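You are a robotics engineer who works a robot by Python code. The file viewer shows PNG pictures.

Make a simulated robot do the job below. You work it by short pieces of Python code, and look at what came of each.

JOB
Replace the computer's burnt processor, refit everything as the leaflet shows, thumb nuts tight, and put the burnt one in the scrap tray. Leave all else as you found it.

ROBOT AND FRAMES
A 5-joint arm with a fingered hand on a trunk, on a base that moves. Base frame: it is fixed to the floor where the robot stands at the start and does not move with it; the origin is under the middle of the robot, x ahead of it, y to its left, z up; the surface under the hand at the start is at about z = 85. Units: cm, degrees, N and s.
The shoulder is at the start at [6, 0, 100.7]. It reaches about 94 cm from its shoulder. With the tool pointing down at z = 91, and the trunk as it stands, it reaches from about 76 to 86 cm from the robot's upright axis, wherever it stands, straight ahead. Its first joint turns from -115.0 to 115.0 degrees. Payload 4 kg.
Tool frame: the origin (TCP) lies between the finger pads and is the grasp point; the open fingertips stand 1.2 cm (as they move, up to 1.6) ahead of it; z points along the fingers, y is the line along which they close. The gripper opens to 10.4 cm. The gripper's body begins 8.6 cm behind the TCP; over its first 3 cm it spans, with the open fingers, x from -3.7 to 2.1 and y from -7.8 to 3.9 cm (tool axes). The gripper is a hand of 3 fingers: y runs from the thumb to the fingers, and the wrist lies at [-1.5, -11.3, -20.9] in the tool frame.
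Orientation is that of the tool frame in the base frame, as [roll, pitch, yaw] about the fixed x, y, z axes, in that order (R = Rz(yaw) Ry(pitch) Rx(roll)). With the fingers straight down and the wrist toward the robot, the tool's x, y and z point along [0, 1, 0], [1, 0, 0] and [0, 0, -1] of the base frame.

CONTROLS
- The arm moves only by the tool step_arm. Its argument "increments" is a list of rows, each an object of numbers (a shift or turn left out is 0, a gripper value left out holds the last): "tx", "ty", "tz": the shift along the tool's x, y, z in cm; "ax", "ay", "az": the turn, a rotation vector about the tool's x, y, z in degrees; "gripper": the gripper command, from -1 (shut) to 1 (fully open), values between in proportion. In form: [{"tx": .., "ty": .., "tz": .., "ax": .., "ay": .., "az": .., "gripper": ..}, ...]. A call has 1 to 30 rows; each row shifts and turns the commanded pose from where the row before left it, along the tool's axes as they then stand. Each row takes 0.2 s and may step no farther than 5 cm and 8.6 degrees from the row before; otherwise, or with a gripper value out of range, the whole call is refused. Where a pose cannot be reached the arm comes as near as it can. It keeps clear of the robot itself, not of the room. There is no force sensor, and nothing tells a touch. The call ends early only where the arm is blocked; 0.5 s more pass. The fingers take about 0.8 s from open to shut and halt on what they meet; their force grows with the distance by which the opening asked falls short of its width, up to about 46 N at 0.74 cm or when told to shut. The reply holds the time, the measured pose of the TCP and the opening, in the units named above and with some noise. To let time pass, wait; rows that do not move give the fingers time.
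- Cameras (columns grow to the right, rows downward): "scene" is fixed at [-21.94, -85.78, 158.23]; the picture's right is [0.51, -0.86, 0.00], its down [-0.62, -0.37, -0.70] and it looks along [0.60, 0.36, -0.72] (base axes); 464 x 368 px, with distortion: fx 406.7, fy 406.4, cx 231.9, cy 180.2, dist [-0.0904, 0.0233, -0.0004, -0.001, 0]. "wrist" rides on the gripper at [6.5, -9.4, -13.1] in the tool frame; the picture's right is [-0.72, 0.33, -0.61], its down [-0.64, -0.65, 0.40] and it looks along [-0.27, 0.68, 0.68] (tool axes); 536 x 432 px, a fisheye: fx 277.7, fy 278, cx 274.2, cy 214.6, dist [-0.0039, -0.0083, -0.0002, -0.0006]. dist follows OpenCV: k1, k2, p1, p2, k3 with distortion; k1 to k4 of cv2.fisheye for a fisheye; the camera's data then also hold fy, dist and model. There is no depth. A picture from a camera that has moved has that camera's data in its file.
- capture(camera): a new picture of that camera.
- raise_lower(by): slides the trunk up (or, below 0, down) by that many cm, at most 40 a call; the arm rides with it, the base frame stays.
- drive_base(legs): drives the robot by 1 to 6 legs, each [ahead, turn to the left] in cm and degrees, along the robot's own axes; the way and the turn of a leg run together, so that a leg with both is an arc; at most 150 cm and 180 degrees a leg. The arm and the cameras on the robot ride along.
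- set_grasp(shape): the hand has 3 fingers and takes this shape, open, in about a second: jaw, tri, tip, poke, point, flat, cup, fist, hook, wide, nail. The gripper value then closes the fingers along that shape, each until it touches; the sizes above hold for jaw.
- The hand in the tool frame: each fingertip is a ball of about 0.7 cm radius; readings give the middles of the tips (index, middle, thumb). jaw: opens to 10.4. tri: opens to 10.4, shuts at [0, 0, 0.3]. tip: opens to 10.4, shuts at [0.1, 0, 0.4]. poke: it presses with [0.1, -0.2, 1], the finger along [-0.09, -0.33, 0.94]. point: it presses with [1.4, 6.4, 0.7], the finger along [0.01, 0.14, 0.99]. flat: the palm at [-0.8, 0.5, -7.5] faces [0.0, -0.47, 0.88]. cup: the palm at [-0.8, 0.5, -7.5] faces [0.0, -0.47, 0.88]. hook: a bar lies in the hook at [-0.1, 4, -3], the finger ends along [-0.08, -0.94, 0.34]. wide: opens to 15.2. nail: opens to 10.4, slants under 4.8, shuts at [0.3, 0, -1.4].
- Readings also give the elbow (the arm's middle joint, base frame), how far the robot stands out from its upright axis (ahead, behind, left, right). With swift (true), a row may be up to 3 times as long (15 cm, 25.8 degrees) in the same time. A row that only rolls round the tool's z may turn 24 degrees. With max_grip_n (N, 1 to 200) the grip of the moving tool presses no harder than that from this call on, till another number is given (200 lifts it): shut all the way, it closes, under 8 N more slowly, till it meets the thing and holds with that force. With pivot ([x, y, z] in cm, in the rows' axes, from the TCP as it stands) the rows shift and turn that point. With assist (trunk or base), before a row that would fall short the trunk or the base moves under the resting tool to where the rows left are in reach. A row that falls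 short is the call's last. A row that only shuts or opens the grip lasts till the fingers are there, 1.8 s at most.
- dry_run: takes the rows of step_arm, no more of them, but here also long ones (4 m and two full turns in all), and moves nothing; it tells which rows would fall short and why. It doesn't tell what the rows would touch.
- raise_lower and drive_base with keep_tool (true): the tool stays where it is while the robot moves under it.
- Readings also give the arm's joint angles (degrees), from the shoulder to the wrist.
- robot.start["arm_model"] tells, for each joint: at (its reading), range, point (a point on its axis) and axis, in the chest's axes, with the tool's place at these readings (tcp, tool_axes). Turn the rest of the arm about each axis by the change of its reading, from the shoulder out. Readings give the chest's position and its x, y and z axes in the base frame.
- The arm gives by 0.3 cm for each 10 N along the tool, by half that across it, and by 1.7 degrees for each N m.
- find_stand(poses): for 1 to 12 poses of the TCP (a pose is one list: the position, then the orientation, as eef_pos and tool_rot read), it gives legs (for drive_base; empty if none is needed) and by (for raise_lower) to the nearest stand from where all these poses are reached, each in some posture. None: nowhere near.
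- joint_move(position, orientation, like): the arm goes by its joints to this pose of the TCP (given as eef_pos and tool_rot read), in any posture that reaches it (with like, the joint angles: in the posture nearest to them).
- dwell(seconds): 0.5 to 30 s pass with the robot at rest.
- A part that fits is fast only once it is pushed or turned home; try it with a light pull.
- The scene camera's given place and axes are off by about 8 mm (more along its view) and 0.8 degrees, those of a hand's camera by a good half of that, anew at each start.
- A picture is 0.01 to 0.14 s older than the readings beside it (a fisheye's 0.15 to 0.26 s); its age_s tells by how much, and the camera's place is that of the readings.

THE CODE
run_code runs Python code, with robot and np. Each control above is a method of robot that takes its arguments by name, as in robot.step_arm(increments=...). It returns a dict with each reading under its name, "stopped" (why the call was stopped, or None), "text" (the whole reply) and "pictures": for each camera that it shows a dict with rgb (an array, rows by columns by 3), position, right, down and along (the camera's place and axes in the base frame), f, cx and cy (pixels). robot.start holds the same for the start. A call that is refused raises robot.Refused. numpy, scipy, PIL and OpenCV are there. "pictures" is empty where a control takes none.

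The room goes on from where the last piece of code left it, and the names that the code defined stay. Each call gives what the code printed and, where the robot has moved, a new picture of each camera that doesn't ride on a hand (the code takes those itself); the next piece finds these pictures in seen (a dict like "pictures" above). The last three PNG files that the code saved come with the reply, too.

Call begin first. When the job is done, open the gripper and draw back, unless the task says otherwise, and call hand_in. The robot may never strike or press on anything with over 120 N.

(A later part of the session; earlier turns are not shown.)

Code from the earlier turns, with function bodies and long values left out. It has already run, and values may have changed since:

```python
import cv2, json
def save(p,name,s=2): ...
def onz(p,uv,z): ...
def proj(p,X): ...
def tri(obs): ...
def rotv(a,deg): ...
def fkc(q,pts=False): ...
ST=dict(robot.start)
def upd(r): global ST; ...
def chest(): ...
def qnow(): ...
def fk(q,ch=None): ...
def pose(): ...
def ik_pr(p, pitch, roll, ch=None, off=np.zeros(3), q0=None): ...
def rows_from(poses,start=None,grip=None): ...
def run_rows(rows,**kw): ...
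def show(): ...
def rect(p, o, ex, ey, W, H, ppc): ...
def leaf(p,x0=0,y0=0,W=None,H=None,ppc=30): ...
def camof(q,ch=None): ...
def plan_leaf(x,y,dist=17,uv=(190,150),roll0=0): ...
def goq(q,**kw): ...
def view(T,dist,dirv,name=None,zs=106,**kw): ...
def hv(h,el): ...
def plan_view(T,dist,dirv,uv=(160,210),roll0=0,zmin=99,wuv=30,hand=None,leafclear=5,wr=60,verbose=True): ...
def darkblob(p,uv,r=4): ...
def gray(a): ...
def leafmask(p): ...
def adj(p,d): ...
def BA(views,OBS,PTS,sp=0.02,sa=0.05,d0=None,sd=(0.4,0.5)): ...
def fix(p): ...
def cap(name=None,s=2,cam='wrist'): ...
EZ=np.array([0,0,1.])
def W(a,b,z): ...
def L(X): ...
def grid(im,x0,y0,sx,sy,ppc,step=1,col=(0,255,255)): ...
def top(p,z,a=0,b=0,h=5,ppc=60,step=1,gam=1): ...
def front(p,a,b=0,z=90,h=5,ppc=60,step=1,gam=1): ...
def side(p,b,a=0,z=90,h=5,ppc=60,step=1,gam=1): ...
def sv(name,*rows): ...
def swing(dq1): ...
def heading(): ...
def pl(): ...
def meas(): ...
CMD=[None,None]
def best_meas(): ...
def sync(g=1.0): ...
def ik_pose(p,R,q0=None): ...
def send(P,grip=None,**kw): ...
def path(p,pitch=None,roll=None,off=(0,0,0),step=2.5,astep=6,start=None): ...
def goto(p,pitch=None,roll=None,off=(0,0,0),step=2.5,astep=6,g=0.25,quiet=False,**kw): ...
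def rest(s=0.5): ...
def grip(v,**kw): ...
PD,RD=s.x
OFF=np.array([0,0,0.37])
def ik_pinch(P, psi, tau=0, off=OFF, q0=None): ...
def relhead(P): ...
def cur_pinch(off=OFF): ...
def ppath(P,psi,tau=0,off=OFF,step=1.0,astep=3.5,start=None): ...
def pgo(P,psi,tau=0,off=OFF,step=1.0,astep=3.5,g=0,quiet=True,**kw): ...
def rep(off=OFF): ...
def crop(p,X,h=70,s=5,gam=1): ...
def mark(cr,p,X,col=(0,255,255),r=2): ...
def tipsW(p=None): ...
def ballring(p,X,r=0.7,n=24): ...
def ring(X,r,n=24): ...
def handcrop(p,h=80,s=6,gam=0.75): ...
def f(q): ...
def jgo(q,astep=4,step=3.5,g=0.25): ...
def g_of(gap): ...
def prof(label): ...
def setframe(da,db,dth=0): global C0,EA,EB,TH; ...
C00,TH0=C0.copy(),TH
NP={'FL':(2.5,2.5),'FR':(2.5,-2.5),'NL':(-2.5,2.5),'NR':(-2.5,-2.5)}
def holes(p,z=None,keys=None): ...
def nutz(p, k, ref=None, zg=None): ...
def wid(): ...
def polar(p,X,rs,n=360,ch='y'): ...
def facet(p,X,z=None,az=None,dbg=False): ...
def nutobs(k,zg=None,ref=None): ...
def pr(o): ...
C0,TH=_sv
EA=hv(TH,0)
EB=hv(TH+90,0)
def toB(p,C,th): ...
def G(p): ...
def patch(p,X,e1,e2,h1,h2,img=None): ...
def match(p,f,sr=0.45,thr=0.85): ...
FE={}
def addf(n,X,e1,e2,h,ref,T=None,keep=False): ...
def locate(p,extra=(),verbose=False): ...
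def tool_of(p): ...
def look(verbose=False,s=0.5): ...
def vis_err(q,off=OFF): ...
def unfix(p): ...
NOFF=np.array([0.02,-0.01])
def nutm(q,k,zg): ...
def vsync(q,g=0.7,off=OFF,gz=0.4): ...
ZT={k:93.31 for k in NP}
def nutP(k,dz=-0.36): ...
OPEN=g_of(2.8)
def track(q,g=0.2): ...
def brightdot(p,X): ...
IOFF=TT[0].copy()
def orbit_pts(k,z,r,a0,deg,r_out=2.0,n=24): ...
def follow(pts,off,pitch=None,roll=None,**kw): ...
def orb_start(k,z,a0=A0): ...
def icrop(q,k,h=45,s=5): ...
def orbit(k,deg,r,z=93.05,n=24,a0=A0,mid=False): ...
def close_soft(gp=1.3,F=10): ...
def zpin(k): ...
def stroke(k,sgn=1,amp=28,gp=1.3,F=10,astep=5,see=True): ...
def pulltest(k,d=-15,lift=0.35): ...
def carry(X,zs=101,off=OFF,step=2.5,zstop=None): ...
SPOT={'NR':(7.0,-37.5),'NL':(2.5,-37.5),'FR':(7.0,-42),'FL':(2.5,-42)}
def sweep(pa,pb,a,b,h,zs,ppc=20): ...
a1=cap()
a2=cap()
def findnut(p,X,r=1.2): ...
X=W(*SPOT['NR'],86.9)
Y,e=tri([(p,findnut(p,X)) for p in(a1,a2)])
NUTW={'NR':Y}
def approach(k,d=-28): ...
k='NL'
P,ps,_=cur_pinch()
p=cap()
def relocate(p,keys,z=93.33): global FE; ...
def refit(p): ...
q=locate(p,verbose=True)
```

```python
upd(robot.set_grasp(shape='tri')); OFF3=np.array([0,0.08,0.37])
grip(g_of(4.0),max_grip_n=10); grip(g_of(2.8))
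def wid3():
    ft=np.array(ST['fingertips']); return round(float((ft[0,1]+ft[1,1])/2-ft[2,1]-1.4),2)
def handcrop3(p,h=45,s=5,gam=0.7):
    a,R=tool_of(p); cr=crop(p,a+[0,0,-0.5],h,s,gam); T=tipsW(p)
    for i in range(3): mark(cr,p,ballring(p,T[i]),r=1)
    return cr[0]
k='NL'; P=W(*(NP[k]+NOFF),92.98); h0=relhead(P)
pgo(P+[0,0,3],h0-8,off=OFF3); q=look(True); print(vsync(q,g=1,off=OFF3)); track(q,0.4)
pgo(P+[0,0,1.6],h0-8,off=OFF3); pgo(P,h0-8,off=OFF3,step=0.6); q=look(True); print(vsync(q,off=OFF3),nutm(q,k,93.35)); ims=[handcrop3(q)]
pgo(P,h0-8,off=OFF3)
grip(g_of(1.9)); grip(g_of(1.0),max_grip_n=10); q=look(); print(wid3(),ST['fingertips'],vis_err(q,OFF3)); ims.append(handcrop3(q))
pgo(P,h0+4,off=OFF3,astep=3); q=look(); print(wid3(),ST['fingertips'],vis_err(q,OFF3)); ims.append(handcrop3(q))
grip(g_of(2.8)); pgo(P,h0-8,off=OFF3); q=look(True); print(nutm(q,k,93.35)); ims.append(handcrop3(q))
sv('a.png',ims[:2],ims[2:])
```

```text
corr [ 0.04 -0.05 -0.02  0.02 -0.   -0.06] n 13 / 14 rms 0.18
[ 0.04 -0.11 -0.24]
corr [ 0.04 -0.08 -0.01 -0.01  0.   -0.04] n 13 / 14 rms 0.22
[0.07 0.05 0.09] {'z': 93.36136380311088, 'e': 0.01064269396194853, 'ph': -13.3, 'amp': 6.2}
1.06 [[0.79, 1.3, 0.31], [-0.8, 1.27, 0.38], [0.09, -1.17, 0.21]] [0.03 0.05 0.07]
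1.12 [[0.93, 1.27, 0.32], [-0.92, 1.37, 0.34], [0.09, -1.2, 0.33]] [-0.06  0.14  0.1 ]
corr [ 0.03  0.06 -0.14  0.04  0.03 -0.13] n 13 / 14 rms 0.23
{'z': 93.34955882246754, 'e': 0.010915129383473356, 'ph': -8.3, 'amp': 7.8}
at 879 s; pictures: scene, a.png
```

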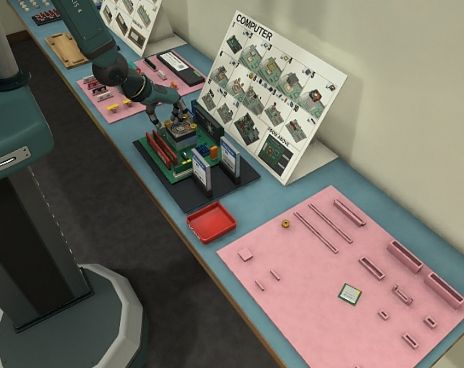

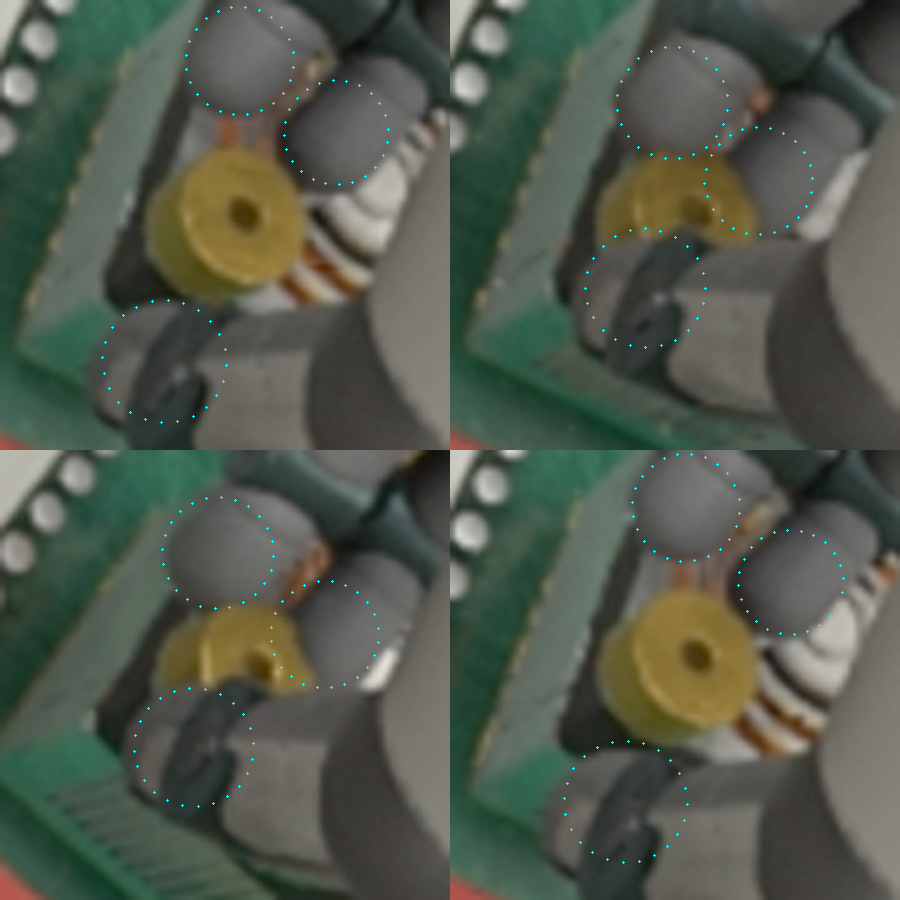

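```python
def look2(s=0.5):
    rest(s); p=cap(); q=locate(p)
    if q is None or q['n']<6 or np.abs(q['corr'][:2]).max()>0.3: print('FIX',None if q is None else q['corr']); globals()['lastp']=p; raise Exception('board moved or no fix')
    return q
PH={}
def stroke3(k,sgn=1,amp=10,gp=1.0,F=10,astep=3.5,z=None,dview=-10,ctr=0):
    P=W(*(np.array(NP[k])+NOFF),z or max(92.98,ZT[k]-0.6)); h0=relhead(P)+ctr; pgo(P,h0-sgn*amp,off=OFF3,astep=5.5)
    grip(g_of(1.9),max_grip_n=F); grip(g_of(gp),max_grip_n=F); w1_=wid3()
    pgo(P,h0+sgn*amp,off=OFF3,astep=astep); w2_=wid3(); ft=np.array(ST['fingertips']); pm,Rn=pose(); e=pm+Rn@OFF3-P
    grip(g_of(2.8)); pgo(P,h0-ctr+dview,off=OFF3,astep=5.5)
    q=look2(); m=nutm(q,k,ZT[k]); ve=vsync(q,off=OFF3); track(q)
    if m['e']<0.12: ZT[k]=0.5*ZT[k]+0.5*m['z']
    d=(sgn*(m['ph']-PH.get(k,0))+5)%30-5; PH[k]=m['ph']
    print(k,'wid',w1_,w2_,'x',ft[:,0],'enderr',np.array([e@EA,e@EB,e[2]]),'| z %.3f side %.2f ph %.1f (+%.0f) amp %.0f'%(m['z'],m['e'],m['ph'],d,m['amp']),'ve',ve,'corr',q['corr'][[0,1,5]])
    return m,q
PH['NL']=-8.3; ZT['NL']=93.35
for i in range(5): m,q=stroke3('NL')
```

```text
NL wid 1.06 0.95 x [ 0.89 -0.9   0.14] enderr [0.02 0.13 0.17] | z 93.377 side 0.01 ph -8.5 (+-0) amp 7 ve [-0.06  0.07  0.03] corr [ 0.02 -0.   -0.13]
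NL wid 0.86 0.89 x [ 0.86 -0.87  0.23] enderr [ 0.01 -0.05  0.04] | z 93.348 side 0.01 ph -9.1 (+-1) amp 5 ve [0.04 0.04 0.03] corr [0.06 0.08 0.04]
NL wid 1.02 0.83 x [ 0.82 -0.94  0.16] enderr [ 0.09 -0.18  0.05] | z 93.367 side 0.01 ph -6.8 (+2) amp 6 ve [ 0.02 -0.01  0.08] corr [ 0.02 -0.07 -0.08]
NL wid 1.14 0.98 x [ 0.87 -0.85  0.2 ] enderr [ 0.07 -0.02 -0.05] | z 93.361 side 0.01 ph -2.4 (+4) amp 10 ve [-0.04 -0.1   0.06] corr [-0.    0.13 -0.05]
NL wid 1.04 0.97 x [ 0.85 -0.81  0.2 ] enderr [ 0.07 -0.07  0.03] | z 93.365 side 0.01 ph 1.5 (+4) amp 8 ve [-0.02 -0.01 -0.01] corr [ 0.07 -0.05  0.  ]
at 916 s; pictures: scene
```

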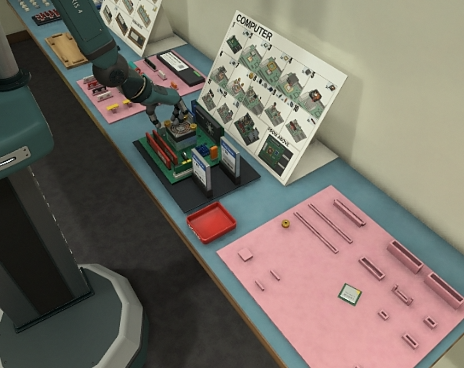

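```python
for i in range(4): m,q=stroke3('NL',gp=0.8,F=18,amp=10)
```

```text
NL wid 0.94 0.91 x [ 0.86 -0.95  0.32] enderr [ 0.06 -0.09  0.22] | z 93.343 side 0.01 ph 6.0 (+4) amp 6 ve [ 0.02 -0.17  0.03] corr [-0.04 -0.1  -0.02]
NL wid 1.06 0.8 x [ 0.8  -0.9   0.33] enderr [-0.   -0.03 -0.02] | z 93.368 side 0.00 ph 9.0 (+3) amp 7 ve [-0.01  0.15 -0.  ] corr [ 0.12 -0.03  0.04]
NL wid 0.92 0.81 x [ 0.92 -0.94  0.29] enderr [ 0.07 -0.01  0.05] | z 93.360 side 0.01 ph 6.9 (+-2) amp 7 ve [ 0.04 -0.01 -0.03] corr [ 0.09 -0.04  0.01]
NL wid 0.99 0.8 x [ 0.89 -1.03  0.35] enderr [ 0.03 -0.1   0.12] | z 93.348 side 0.01 ph 5.5 (+-1) amp 4 ve [-0.02 -0.14  0.05] corr [ 0.   -0.08 -0.06]
at 945 s; pictures: scene
```

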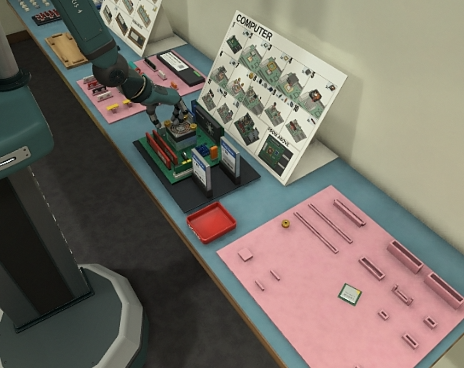

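```python
for amp,ctr in[(0,-10),(10,0),(0,-10),(0,0),(0,10),(0,-10)]:
    print('amp',amp,'ctr',ctr,end=' '); m,q=stroke3('NL',gp=0.8,F=18,amp=amp,ctr=ctr)
```

```text
amp 0 ctr -10 NL wid 0.76 0.81 x [ 0.86 -0.83  0.04] enderr [ 0.2  -0.06  0.03] | z 93.367 side 0.00 ph 7.9 (+2) amp 8 ve [0.02 0.04 0.06] corr [-0.13 -0.13  0.08]
amp 10 ctr 0 NL wid 0.9 0.79 x [ 0.81 -1.01  0.31] enderr [-0.05 -0.28 -0.05] | z 93.343 side 0.01 ph 8.1 (+0) amp 5 ve [ 0.01 -0.   -0.04] corr [ 0.01 -0.06  0.01]
amp 0 ctr -10 NL wid 0.83 0.9 x [ 0.85 -0.87 -0.01] enderr [ 0.09 -0.07  0.02] | z 93.367 side 0.01 ph 10.9 (+3) amp 7 ve [0.02 0.01 0.08] corr [-0.03 -0.   -0.02]
amp 0 ctr 0 NL wid 0.92 0.84 x [ 0.86 -0.83  0.04] enderr [ 0.03 -0.06  0.02] | z 93.385 side 0.02 ph 8.4 (+-2) amp 2 ve [-0.05 -0.16 -0.03] corr [-0.07 -0.05  0.11]
amp 0 ctr 10 NL wid 1.02 0.85 x [ 0.88 -0.92  0.03] enderr [ 0.09  0.02 -0.02] | z 93.350 side 0.00 ph 8.7 (+0) amp 10 ve [ 0.01  0.04 -0.01] corr [0.06 0.13 0.  ]
amp 0 ctr -10 NL wid 0.83 0.9 x [ 0.94 -0.82 -0.02] enderr [0.07 0.08 0.  ] | z 93.351 side 0.00 ph 10.9 (+2) amp 6 ve [ 0.06  0.01 -0.03] corr [0.04 0.1  0.01]
at 981 s; pictures: scene
```

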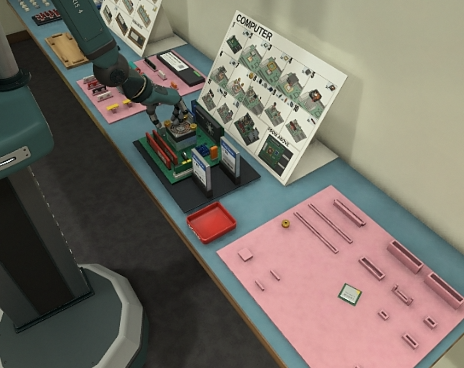

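```python
for i in range(3): m,q=stroke3('NL',gp=0.8,F=18,amp=18,z=93.02)
```

```text
NL wid 1.06 0.71 x [ 0.89 -0.93  0.22] enderr [ 0.12 -0.1  -0.01] | z 93.367 side 0.01 ph -13.4 (+6) amp 11 ve [0.   0.02 0.1 ] corr [-0.1   0.03 -0.12]
NL wid 0.06 0.71 x [ 0.85 -0.91  0.03] enderr [ 0.08  0.02 -0.09] | z 93.346 side 0.00 ph -3.7 (+10) amp 4 ve [ 0.03  0.01 -0.07] corr [ 0.    0.06 -0.03]
NL wid 0.93 0.84 x [ 0.9  -0.87  0.07] enderr [ 0.08 -0.04  0.11] | z 93.359 side 0.01 ph -5.6 (+-2) amp 3 ve [ 0.01 -0.02  0.06] corr [-0.03  0.04  0.02]
at 1010 s; pictures: scene
```

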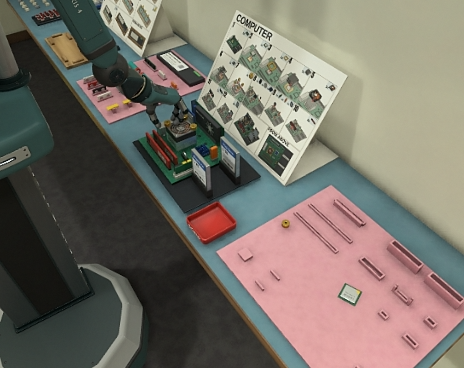

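```python
def look(verbose=False,s=0.5):
    q=look2(s)
    if verbose: print('corr',q['corr'][[0,1,2,5]],'n',q['n'])
    return q
def up(z=96.5):
    a=CMD[0]+CMD[1]@OFF
    if a[2]<z: goto([a[0],a[1],z],off=OFF,quiet=True,g=0,step=1.2)
def orb_setup(k,z=93.0):
    up(97)
    if ST['shape']!='tip': upd(robot.set_grasp(shape='tip'))
    grip(g_of(8.6),max_grip_n=20); grip(g_of(7.6))
    goto(orb_start(k,97),PD,RD,off=IOFF,g=0,quiet=True); goto(orb_start(k,95),PD,RD,off=IOFF,g=0,quiet=True); q=look(True); print(vsync(q,g=1,off=IOFF))
    goto(orb_start(k,z),PD,RD,off=IOFF,step=0.7,g=0,quiet=True); q=look(True); print(vsync(q,off=IOFF),nutm(q,k,ZT[k])); track(q)
    return q
k='NL'; q=orb_setup(k)
for i in range(3):
    m,q=orbit(k,360,1.12,z=93.0)
    if m['z']>93.5: break
sv('a.png',icrop(q,k))
```

```text
corr [ 0.13 -0.1  -0.01  0.19] n 14
[0.05 0.03 0.03]
corr [ 0.02  0.01 -0.11  0.03] n 13
[-0.01  0.04  0.04] {'z': 93.37515498925768, 'e': 0.011808286700019724, 'ph': 1.4, 'amp': 7.0}
NL orbit 360 r 1.12 | z 93.390 side 0.00 ve [ 0.   -0.18  0.05] corr [0.08 0.05 0.09] n 14
NL orbit 360 r 1.12 | z 93.396 side 0.02 ve [-0.12  0.36 -0.02] corr [-0.   -0.1   0.02] n 13
NL orbit 360 r 1.12 | z 93.447 side 0.01 ve [-0.08  0.03 -0.07] corr [-0.01 -0.08 -0.03] n 14
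at 1041 s; pictures: scene, a.png
```

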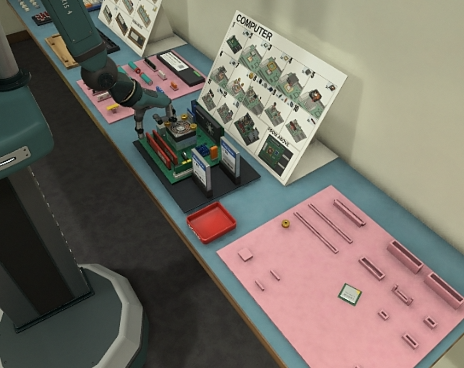

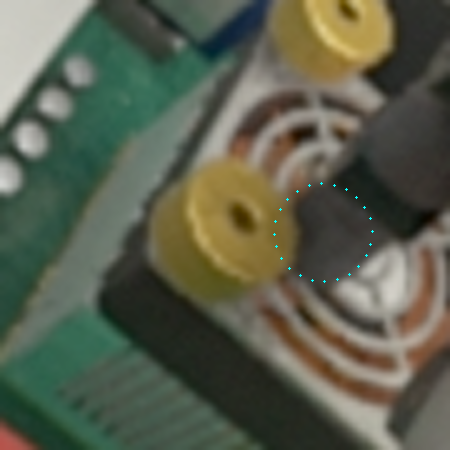

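```python
for i in range(6):
    m,q=orbit(k,360,1.1,z=93.1)
    if m['z']>93.555 or m['e']>0.08: break
sv('a.png',icrop(q,k))
```

```text
NL orbit 360 r 1.1 | z 93.523 side 0.01 ve [ 0.   -0.05 -0.1 ] corr [0.06 0.11 0.06] n 14
NL orbit 360 r 1.1 | z 93.550 side 0.01 ve [ 0.18 -0.03 -0.08] corr [-0.08  0.05  0.01] n 14
NL orbit 360 r 1.1 | z 93.627 side 0.03 ve [-0.15 -0.02 -0.04] corr [-0.02 -0.15  0.05] n 14
at 1062 s; pictures: scene, a.png
```

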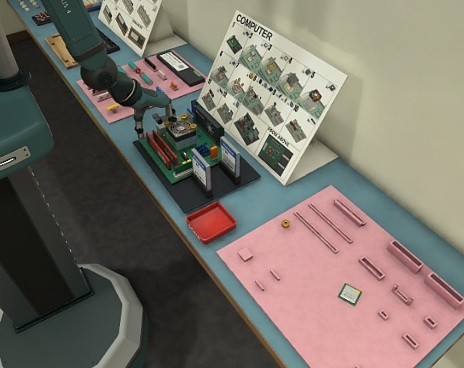

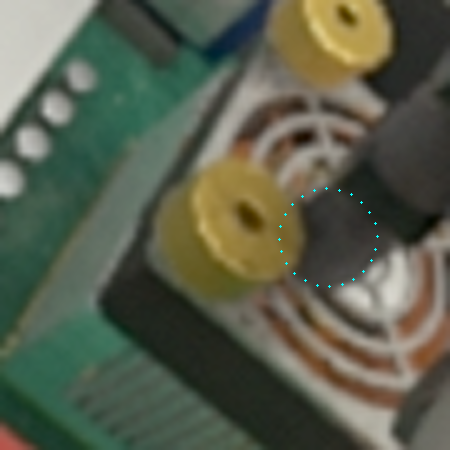

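```python
def takeoff(k):
    up(97); grip(OPEN,max_grip_n=8); q=approach(k,d=-15)
    for j in range(4):
        free,q0,q=pulltest(k)
        if free: break
        for i in range(2): m,q=stroke(k,amp=25,F=7,gp=1.35)
    if free:
        P,ps,_=cur_pinch(); pgo(P+[0,0,0.7],ps,step=0.25); pgo(P+[0,0,3.5],ps); q=look(True); print('held',wid())
    sv('a.png',handcrop(q,70,6)[0]); return free
def zpin(k): return max(92.98,ZT[k]-0.45)
takeoff('NL')
```

```text
corr [-0.03  0.01 -0.12  0.02] n 13
[ 0.02 -0.05  0.15]
corr [-0.03 -0.05 -0.14 -0.01] n 13
[0.12 0.06 0.08] {'z': 93.62379959395315, 'e': 0.008381960008940804, 'ph': -4.6, 'amp': 4.5}
pull: nut z 93.64 -> 93.64 hand lag -0.21 wid 1.39
NL wid 1.59 1.36 x 0.0 -0.04 enderr [ 0.1  -0.05 -0.16] | z 93.602 side 0.02 ph 15.0 amp 8 ve [-0.05 -0.07 -0.07] corr [ 0.03 -0.01  0.12] n 13
NL wid 1.34 1.34 x 0.0 0.06 enderr [ 0.07 -0.05 -0.06] | z 93.607 side 0.02 ph 0.5 amp 5 ve [0.   0.   0.01] corr [-0.03 -0.03 -0.04] n 14
pull: nut z 93.58 -> 93.08 hand lag -0.11 wid 1.37
NL wid 1.27 1.32 x 0.0 -0.08 enderr [-0.02  0.03  0.09] | z 93.576 side 0.05 ph -6.2 amp 6 ve [-0.03  0.06  0.1 ] corr [-0.   -0.02  0.08] n 13
NL wid 1.25 1.29 x -0.05 -0.01 enderr [0.2  0.04 0.06] | z 93.606 side 0.00 ph 9.0 amp 6 ve [-0.   -0.01 -0.06] corr [-0.06  0.07 -0.07] n 14
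pull: nut z 93.61 -> 93.85 hand lag 0.06 wid 1.21
corr [ 0.02  0.02 -0.03 -0.03] n 14
held 1.32
at 1128 s; pictures: scene, a.png
```

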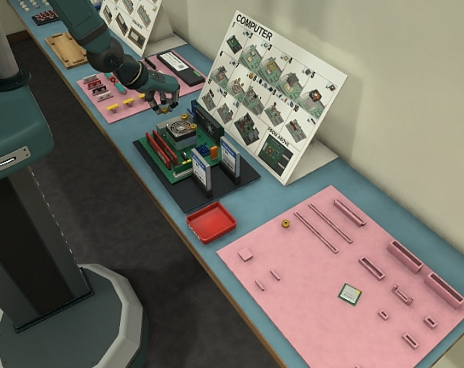

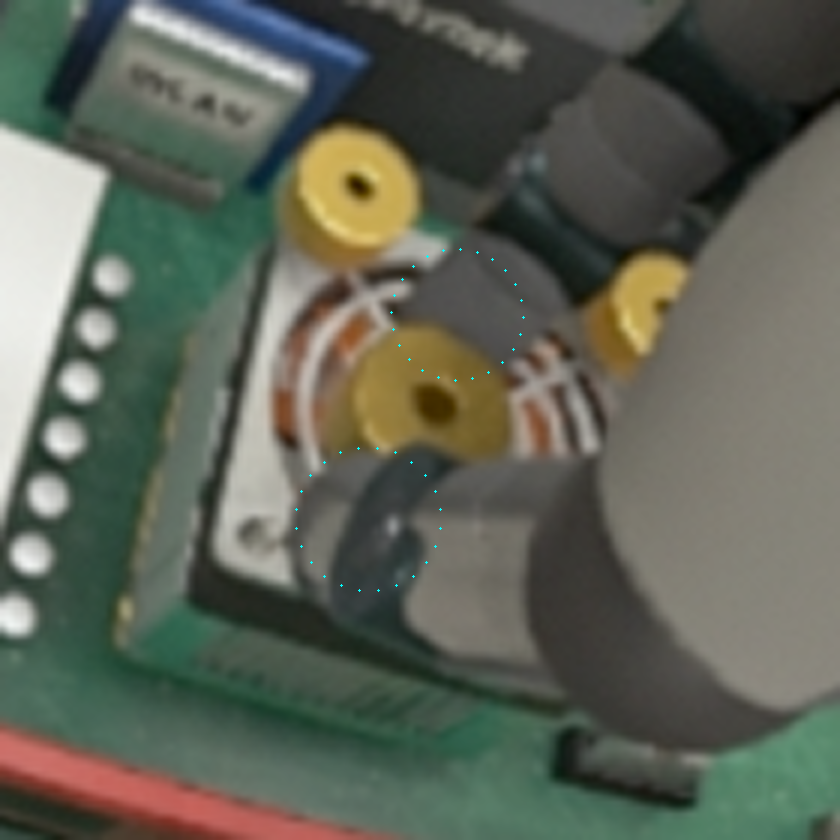

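```python
EA0,EB0=hv(TH0,0),hv(TH0+90,0)
def W0(a,b,z): return C00+EA0*a+EB0*b+EZ*z
def L0(X): X=np.array(X)-C00; return np.stack([X@EA0,X@EB0,X[...,2]],-1)
print(L0(NUTW['NR']))
SPOT={'NL':(2.5,-37.5),'FR':(7.2,-42.3),'FL':(2.5,-42.3)}
def park(k):
    X=W0(*SPOT[k],0); carry(X+[0,0,88.5]); rest(); sync(0.5)
    goto(X+[0,0,87],off=OFF,step=0.7,g=0.3,quiet=True); goto(X+[0,0,86.5],off=OFF,step=0.3,g=0,quiet=True); rest(); rep()
    grip(g_of(2.2),max_grip_n=6); grip(OPEN); rest(); a1=cap()
    NUTW[k]=onz(a1,findnut(a1,X+[0,0,86.95]),86.95); print(k,L0(NUTW[k]))
    goto(X+[0,0,90],off=OFF,step=1,quiet=True); return crop(a1,X+[0,0,87],70,4)[0]
im=park('NL')
def tri_setup(k,z=93.02):
    a=CMD[0]+CMD[1]@OFF; P=W(*(NP[k]+NOFF),z)
    if np.linalg.norm((a-P)[:2])>9:
        goto([a[0],a[1],max(a[2],101)],PD,RD,off=OFF,quiet=True); carry(P+[0,0,6]); sync(0.4)
    else: up(98)
    if ST['shape']!='tri': upd(robot.set_grasp(shape='tri'))
    grip(g_of(4.0),max_grip_n=10); grip(g_of(2.8)); h0=relhead(P)
    pgo(P+[0,0,4],h0-10,off=OFF3); pgo(P+[0,0,2.5],h0-10,off=OFF3); q=look(True); print(vsync(q,g=1,off=OFF3)); track(q,0.4)
    pgo(P+[0,0,1.5],h0-10,off=OFF3); pgo(P,h0-10,off=OFF3,step=0.6); q=look(True); m=nutm(q,k,ZT[k]); print(vsync(q,off=OFF3),m); PH[k]=m['ph']; return q
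k='FR'; ZT[k]=93.33; q=tri_setup(k)
sv('a.png',im); sv('b.png',handcrop3(q,70,6))
```

```text
[  6.89 -37.61  87.06]
at [  2.12 -36.68  86.46] err [ 0.09  0.02 -0.04] rerr [-0.    0.06  0.02] gap 1.17 tips [0.11 1.31 0.37] [ 0.08 -1.53  0.27]
NL [  2.48 -37.45  86.95]
corr [-0.08 -0.09  0.04 -0.02] n 15
[-0.24  0.13  0.03]
corr [ 0.03 -0.07  0.03  0.02] n 15
[-0.01 -0.01  0.08] {'z': 93.35129280998393, 'e': 0.034946036047030574, 'ph': 3.2, 'amp': 7.2}
at 1154 s; pictures: scene, a.png, b.png
```

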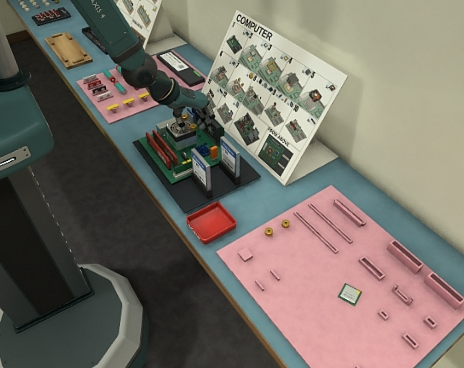

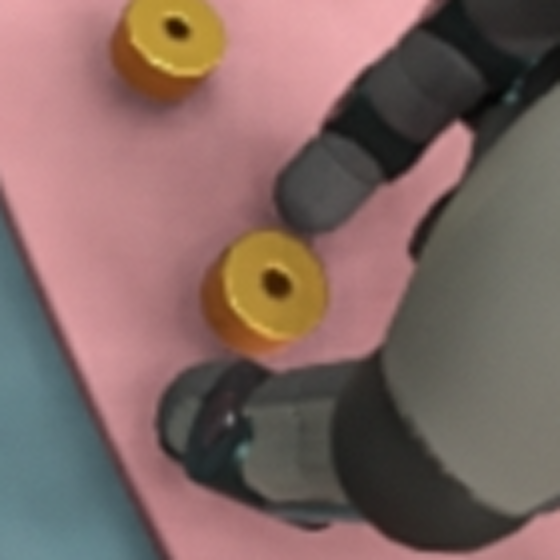

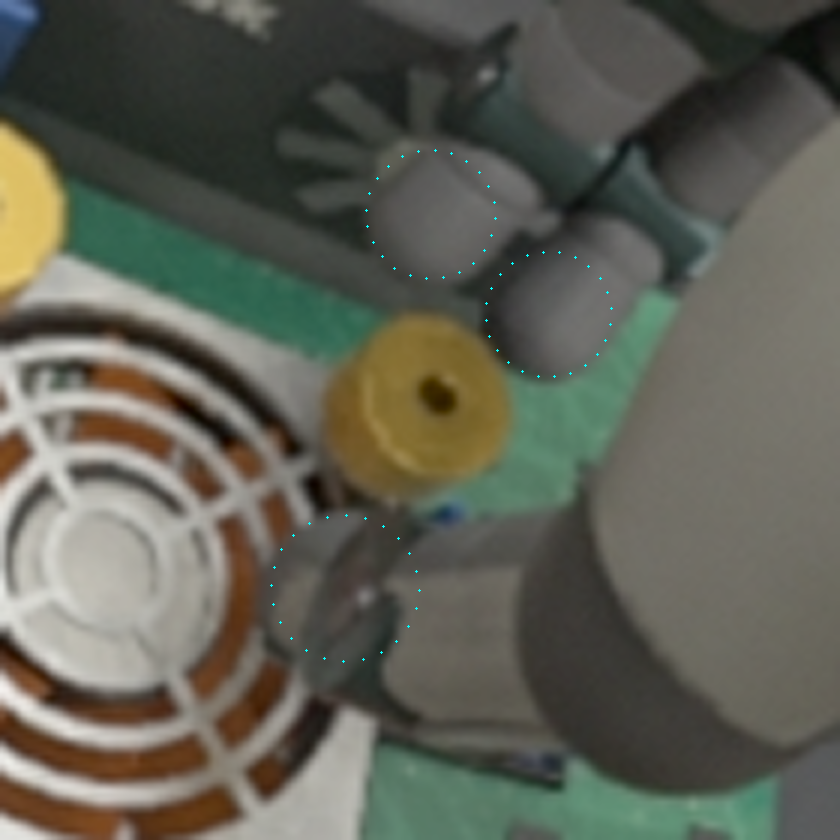

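```python
def stroke3(k,sgn=1,amp=18,gp=0.8,F=18,astep=3.5,z=93.02,dview=-10,ctr=0,op=2.65):
    P=W(*(np.array(NP[k])+NOFF),z); h0=relhead(P)+ctr; pgo(P,h0-sgn*amp,off=OFF3,astep=5.5)
    grip(g_of(1.8),max_grip_n=F); grip(g_of(gp),max_grip_n=F); w1_=wid3(); x0=np.array(ST['fingertips'])[:,0]
    pgo(P,h0+sgn*amp,off=OFF3,astep=astep); w2_=wid3(); ft=np.array(ST['fingertips']); pm,Rn=pose(); e=pm+Rn@OFF3-P
    grip(g_of(op)); pgo(P,h0-ctr+dview,off=OFF3,astep=5.5)
    q=look2(); m=nutm(q,k,ZT[k]); ve=vsync(q,off=OFF3); track(q)
    if m['e']<0.12: ZT[k]=0.5*ZT[k]+0.5*m['z']
    d=(sgn*(m['ph']-PH.get(k,0))+5)%30-5; PH[k]=m['ph']; m['d']=d; m['load']=sgn*(ft[2,0]-ft[:2,0].mean())
    print(k,'wid',w1_,w2_,'x',x0,ft[:,0],'load %.2f'%m['load'],'enderr',np.array([e@EA,e@EB,e[2]]),'| z %.3f side %.2f ph %.1f (+%.0f) amp %.0f'%(m['z'],m['e'],m['ph'],d,m['amp']),'ve',ve,'corr',q['corr'][[0,1,5]])
    return m,q
for i in range(5): m,q=stroke3('FR')
```

```text
FR wid 0.62 1.04 x [ 0.85 -0.87  0.  ] [ 0.93 -0.91 -0.01] load -0.02 enderr [-0.02  0.03  0.01] | z 93.355 side 0.03 ph 8.5 (+5) amp 13 ve [0.09 0.01 0.03] corr [ 0.06  0.01 -0.05]
FR wid 0.65 0.71 x [ 0.83 -0.93  0.01] [ 0.83 -0.93 -0.03] load 0.02 enderr [ 0.21 -0.13 -0.05] | z 93.345 side 0.03 ph -11.5 (+10) amp 7 ve [ 0.05 -0.03  0.06] corr [-0.04  0.18  0.04]
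FR wid 1.14 0.92 x [ 0.93 -0.88  0.04] [ 0.9  -0.96  0.2 ] load 0.23 enderr [-0.06 -0.03 -0.01] | z 93.342 side 0.04 ph 5.8 (+17) amp 10 ve [ 0.09  0.1  -0.  ] corr [ 0.04  0.08 -0.04]
FR wid 1.01 0.87 x [ 0.9  -0.9  -0.09] [ 0.99 -0.89 -0.02] load -0.07 enderr [-0.01 -0.06  0.05] | z 93.364 side 0.03 ph -12.6 (+12) amp 7 ve [-0.04  0.11  0.04] corr [ 0.05 -0.09  0.06]
FR wid 0.63 0.82 x [ 0.9  -0.9   0.06] [ 0.94 -0.89 -0.04] load -0.06 enderr [ 0.02 -0.08  0.17] | z 93.373 side 0.05 ph -1.3 (+11) amp 6 ve [ 0.04 -0.03  0.07] corr [-0.   -0.09 -0.  ]
at 1199 s; pictures: scene
```

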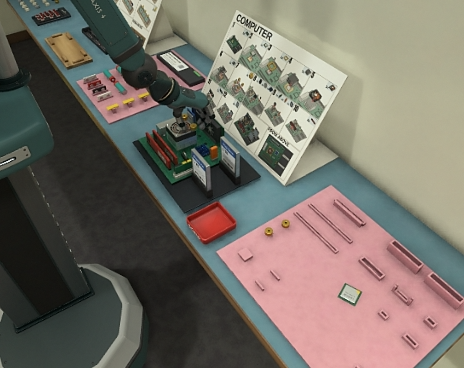

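```python
def spin_up(k):
    q=orb_setup(k,93.08)
    for i in range(9):
        m,q=orbit(k,360,1.1,z=93.1)
        if m['z']>93.585 or m['e']>0.09: break
    return m,q
m,q=spin_up('FR'); sv('a.png',icrop(q,'FR'))
```

```text
corr [ 0.04  0.08 -0.09 -0.08] n 17
[-0.04 -0.02  0.06]
corr [ 0.08 -0.   -0.06 -0.06] n 17
[ 0.04  0.06 -0.13] {'z': 93.35040056710586, 'e': 0.021748279443060806, 'ph': -3.6, 'amp': 5.6}
FR orbit 360 r 1.1 | z 93.406 side 0.03 ve [ 0.01 -0.03 -0.02] corr [0.01 0.13 0.01] n 17
FR orbit 360 r 1.1 | z 93.452 side 0.03 ve [-0.16  0.04  0.1 ] corr [-0.01  0.05 -0.12] n 17
FR orbit 360 r 1.1 | z 93.518 side 0.01 ve [ 0.1   0.01 -0.  ] corr [-0.06 -0.04  0.03] n 17
FR orbit 360 r 1.1 | z 93.573 side 0.02 ve [-0.   -0.13  0.14] corr [0.02 0.05 0.01] n 17
FR orbit 360 r 1.1 | z 93.570 side 0.00 ve [-0.1   0.06 -0.03] corr [-0.05 -0.01  0.01] n 17
FR orbit 360 r 1.1 | z 93.595 side 0.02 ve [-0.09  0.06  0.03] corr [-0.06  0.03 -0.05] n 17
at 1249 s; pictures: scene, a.png
```

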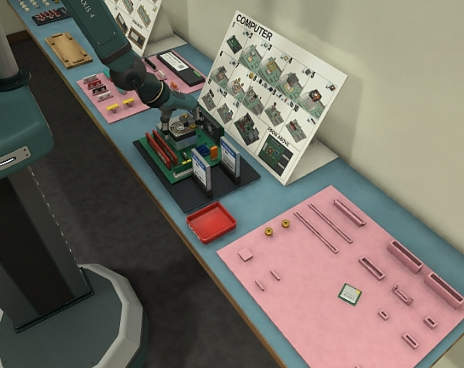

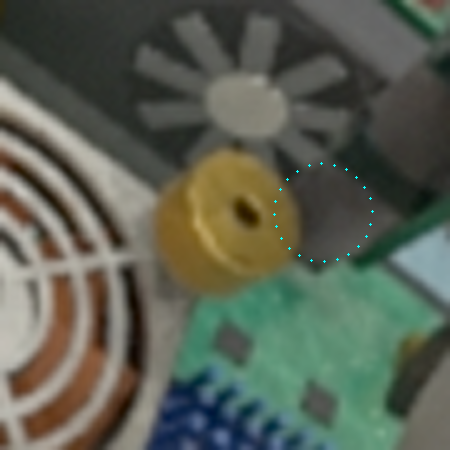

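```python
ok=takeoff('FR'); print(ok)
```

```text
corr [-0.04  0.03  0.03  0.1 ] n 15
[-0.01  0.01 -0.15]
corr [ 0.03 -0.08  0.05  0.04] n 15
[-0.07  0.12  0.03] {'z': 93.58117220140895, 'e': 0.024598476887992677, 'ph': 14.0, 'amp': 9.5}
pull: nut z 93.62 -> 94.04 hand lag 0.00 wid 1.3
corr [-0.03 -0.01 -0.02 -0.06] n 15
held 1.3
True
at 1263 s; pictures: scene, a.png
```

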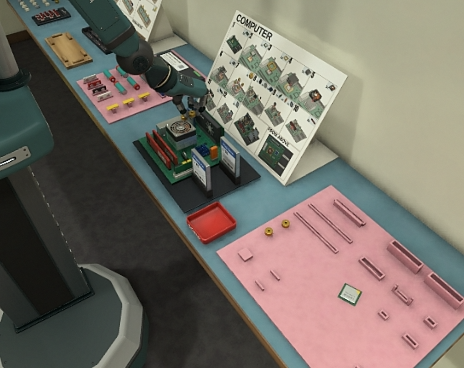

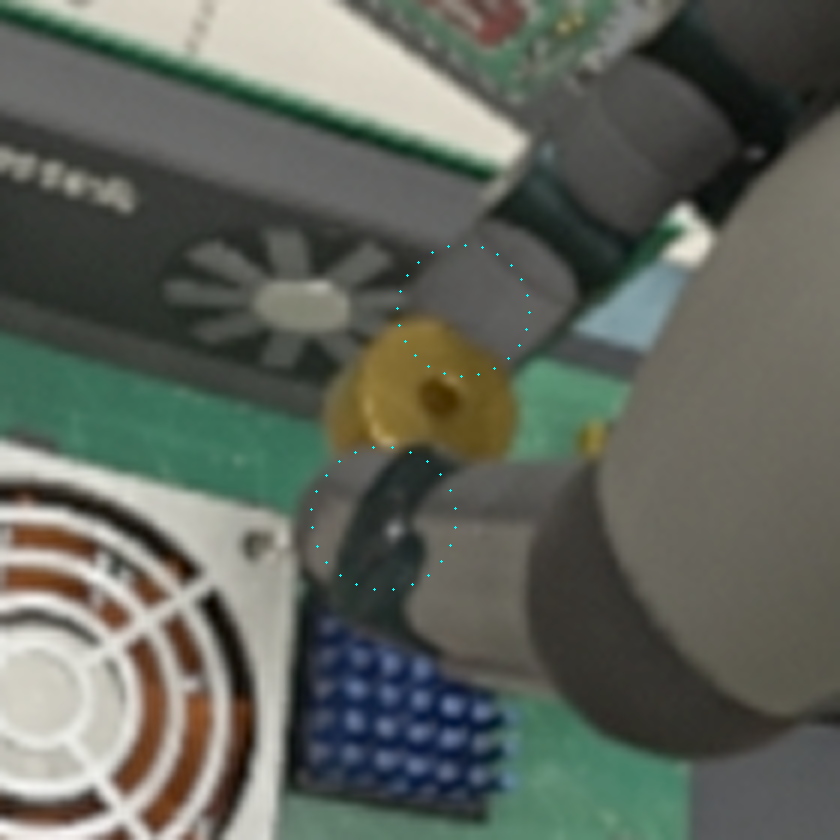

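```python
im=park('FR'); sv('a.png',im)
k='FL'; ZT[k]=93.33; q=tri_setup(k,93.07)
for i in range(4): m,q=stroke3('FL',z=93.07)
sv('b.png',handcrop3(q,70,6))
```

```text
at [  6.54 -41.58  86.39] err [-0.1  -0.05 -0.11] rerr [ 0.07 -0.07 -0.04] gap 1.7 tips [0.12 1.33 0.33] [ 0.11 -1.38  0.37]
FR [  7.1  -42.25  86.95]
corr [ 0.02 -0.2  -0.03  0.02] n 13
[-0.16 -0.08  0.31]
corr [-0.05  0.06 -0.07 -0.05] n 13
[-0.01  0.04  0.13] {'z': 93.34813948610048, 'e': 0.03779053921061579, 'ph': -2.0, 'amp': 8.7}
FL wid 0.78 0.77 x [ 0.88 -1.01  0.14] [ 0.81 -1.08 -0.15] load -0.01 enderr [-0.05 -0.03 -0.03] | z 93.360 side 0.00 ph 4.2 (+6) amp 7 ve [-0.07  0.12 -0.02] corr [ 0.05  0.16 -0.14]
FL wid 1.02 0.85 x [ 0.87 -0.86  0.05] [ 0.8  -1.   -0.03] load 0.07 enderr [0.05 0.   0.11] | z 93.374 side 0.01 ph -11.2 (+15) amp 5 ve [ 0.03 -0.01  0.08] corr [ 0.04 -0.02 -0.07]
FL wid 1.02 0.85 x [ 0.83 -0.95  0.06] [ 0.74 -0.96 -0.05] load 0.06 enderr [-0.   -0.13  0.17] | z 93.391 side 0.02 ph 2.0 (+13) amp 5 ve [ 0.07 -0.04  0.18] corr [ 0.   -0.03  0.09]
FL wid 1.04 0.93 x [ 0.8  -0.87  0.11] [ 0.79 -1.05 -0.08] load 0.05 enderr [ 0.09 -0.02 -0.07] | z 93.385 side 0.03 ph -9.9 (+18) amp 10 ve [ 0.01 -0.02  0.1 ] corr [0.   0.03 0.02]
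at 1323 s; pictures: scene, a.png, b.png
```

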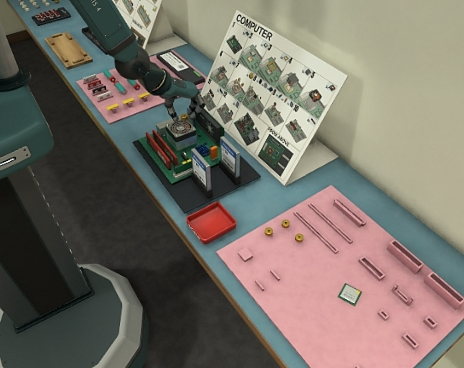

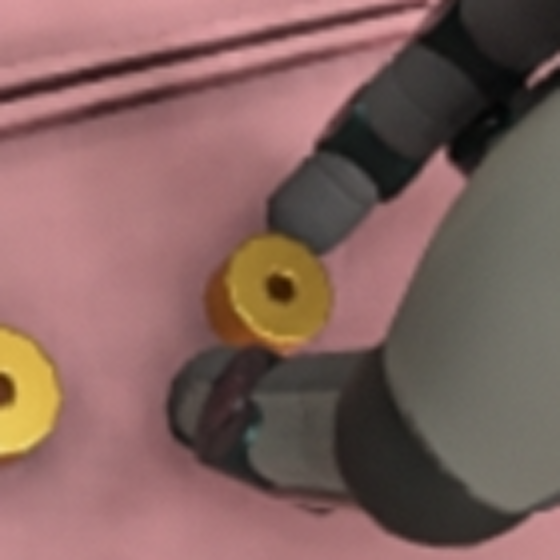

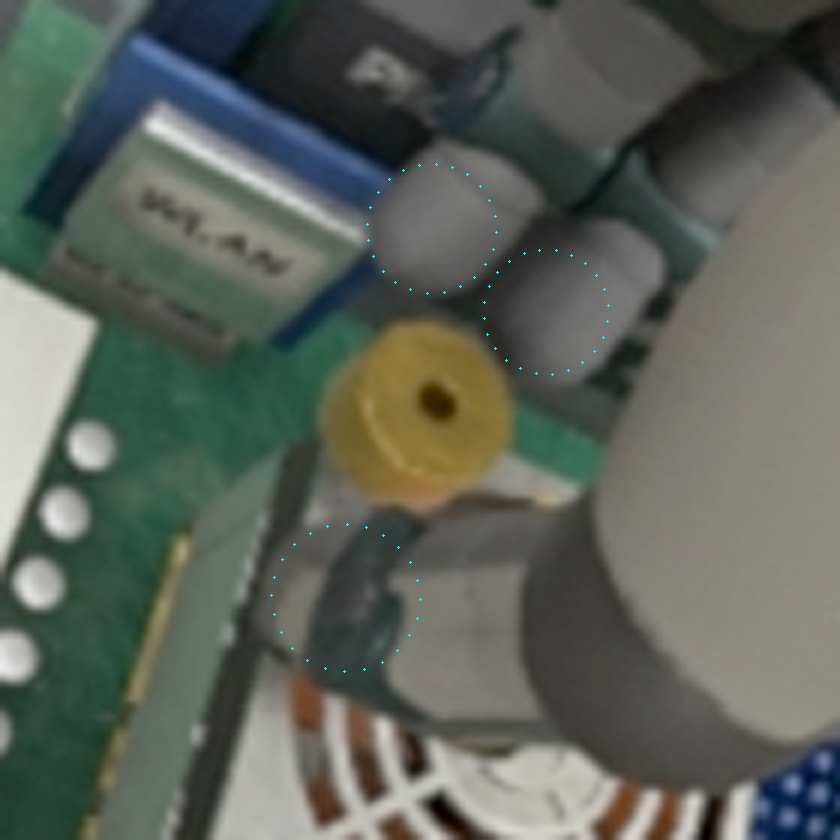

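```python
m,q=spin_up('FL')
ok=takeoff('FL'); print(ok)
```

```text
corr [-0.08  0.04 -0.06 -0.04] n 13
[ 0.12  0.15 -0.02]
corr [ 0.1   0.06  0.03 -0.05] n 12
[ 0.02 -0.08 -0.16] {'z': 93.3591321144169, 'e': 0.02324213428315883, 'ph': -14.7, 'amp': 3.6}
FL orbit 360 r 1.1 | z 93.414 side 0.00 ve [-0.06 -0.06 -0.15] corr [-0.11  0.07 -0.01] n 12
FL orbit 360 r 1.1 | z 93.458 side 0.02 ve [-0.11  0.04  0.08] corr [-0.02  0.01  0.03] n 13
FL orbit 360 r 1.1 | z 93.511 side 0.01 ve [-0.    0.1  -0.04] corr [ 0.11 -0.    0.05] n 12
FL orbit 360 r 1.1 | z 93.559 side 0.02 ve [-0.05 -0.07 -0.02] corr [0.06 0.08 0.08] n 13
FL orbit 360 r 1.1 | z 93.587 side 0.02 ve [0.03 0.05 0.14] corr [0.04 0.04 0.11] n 13
corr [-0.02 -0.03 -0.03 -0.  ] n 13
[-0.09 -0.1   0.07]
corr [-0.04 -0.   -0.06 -0.05] n 13
[ 0.17 -0.06 -0.06] {'z': 93.59898965507536, 'e': 0.019225336998353833, 'ph': -11.2, 'amp': 11.4}
pull: nut z 93.60 -> 93.59 hand lag -0.10 wid 1.46
FL wid 1.36 1.45 x 0.02 0.16 enderr [0.17 0.13 0.02] | z 93.599 side 0.02 ph 10.9 amp 8 ve [0.1  0.12 0.03] corr [-0.06 -0.03 -0.06] n 13
FL wid 1.35 1.21 x 0.06 0.06 enderr [ 0.12  0.12 -0.01] | z 93.633 side 0.01 ph -3.8 amp 8 ve [0.04 0.06 0.03] corr [ 0.02  0.15 -0.02] n 12
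pull: nut z 93.64 -> 93.60 hand lag -0.05 wid 1.4
FL wid 1.41 1.28 x -0.05 -0.03 enderr [-0.06  0.2  -0.04] | z 93.583 side 0.05 ph -8.3 amp 7 ve [-0.04 -0.01  0.05] corr [-0.01  0.05 -0.09] n 13
FL wid 1.31 1.36 x 0.02 -0.04 enderr [ 0.   -0.03  0.02] | z 93.577 side 0.05 ph 9.9 amp 9 ve [-0.   -0.05  0.03] corr [ 0.03 -0.1  -0.09] n 13
pull: nut z 93.60 -> 93.86 hand lag 0.01 wid 1.26
corr [ 0.06 -0.11  0.02 -0.03] n 13
held 1.32
True
at 1435 s; pictures: scene, a.png
```

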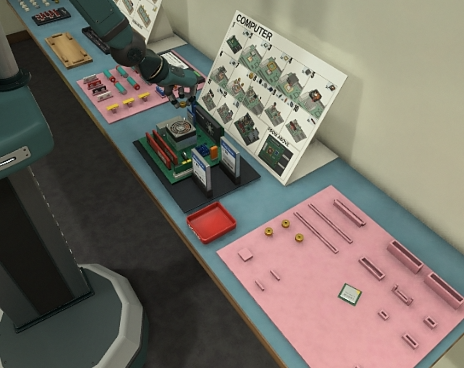

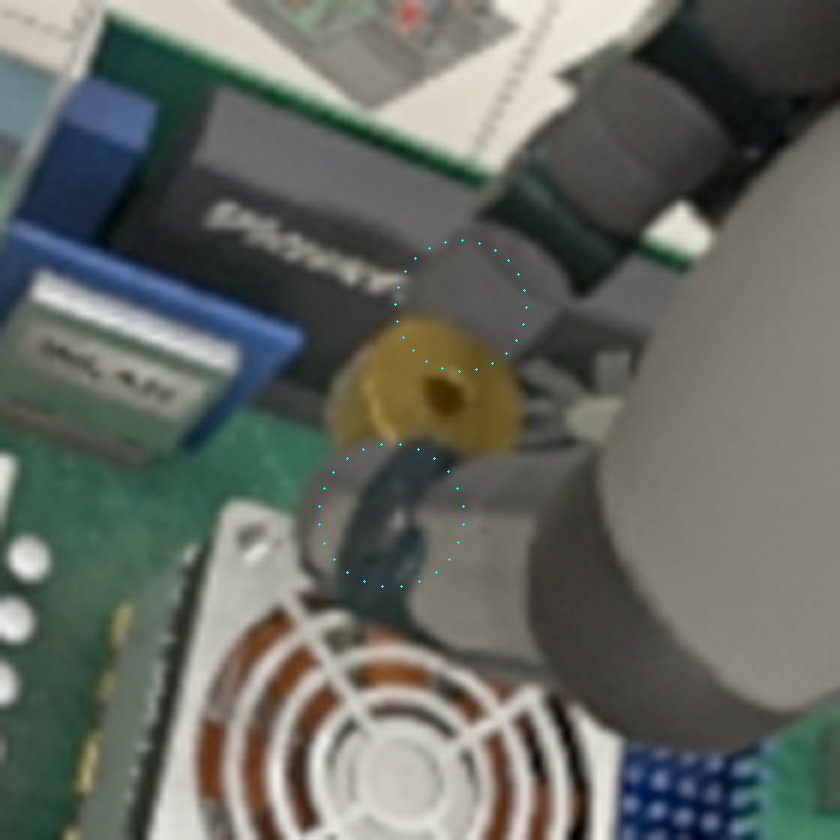

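```python
im=park('FL')
a=CMD[0]+CMD[1]@OFF; goto([a[0],a[1],101],PD,RD,off=OFF,quiet=True); carry(W(7,-5.8,101)); goto(W(8.5,-5.8,97.5),PD,RD); g1=look(True); vsync(g1,g=1)
goto(W(-3,-3,101),PD,RD); pgo(W(-3,-3,97),-25); g2=look(True)
goto(W(-3,-3,101),PD-15,RD-10); goto(W(-4,-3,98),PD-25,RD-10); g3=look(True)
sv('a.png',[top(g1,92.12,h=4,ppc=85,step=0.5),top(g2,92.12,h=4,ppc=85,step=0.5)])
sv('b.png',[front(g3,-3,h=4,ppc=85,step=0.5,gam=0.7),front(g2,-3,h=4,ppc=85,step=0.5,gam=0.7)])
save(g3,'c.png')
```

```text
at [  2.08 -41.51  86.48] err [ 0.12 -0.03 -0.02] rerr [-0.11  0.01 -0.06] gap 1.55 tips [0.15 1.39 0.37] [-0.05 -1.32  0.18]
FL [  2.51 -42.42  86.95]
at [ 8.58 -5.73 97.61] err [0.08 0.07 0.11] rerr [-0.01 -0.    0.13] q [-82.8  41.  104.4  -2.6   0.1] gap 2.99
corr [ 0.01 -0.05  0.02  0.03] n 13
at [ -3.09  -3.24 100.79] err [-0.09 -0.24 -0.21] rerr [-0.41 -0.19  0.16] q [-84.   24.3 129.4 -11.   -0.3] gap 2.99
corr [ 0.05 -0.07  0.05 -0.04] n 16
at [ -3.09  -3.02 101.17] err [-0.09 -0.02  0.17] rerr [0.07 0.07 0.03] q [-85.1  25.3 138.  -35.3 -10. ] gap 2.99
at [-3.82 -3.06 98.01] err [ 0.18 -0.06  0.01] rerr [-0.09  0.04 -0.03] q [-85.1  35.8 141.8 -59.7 -10. ] gap 2.99
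corr [-0.06  0.05  0.04 -0.1 ] n 17
at 1462 s; pictures: scene, a.png, b.png, c.png
```

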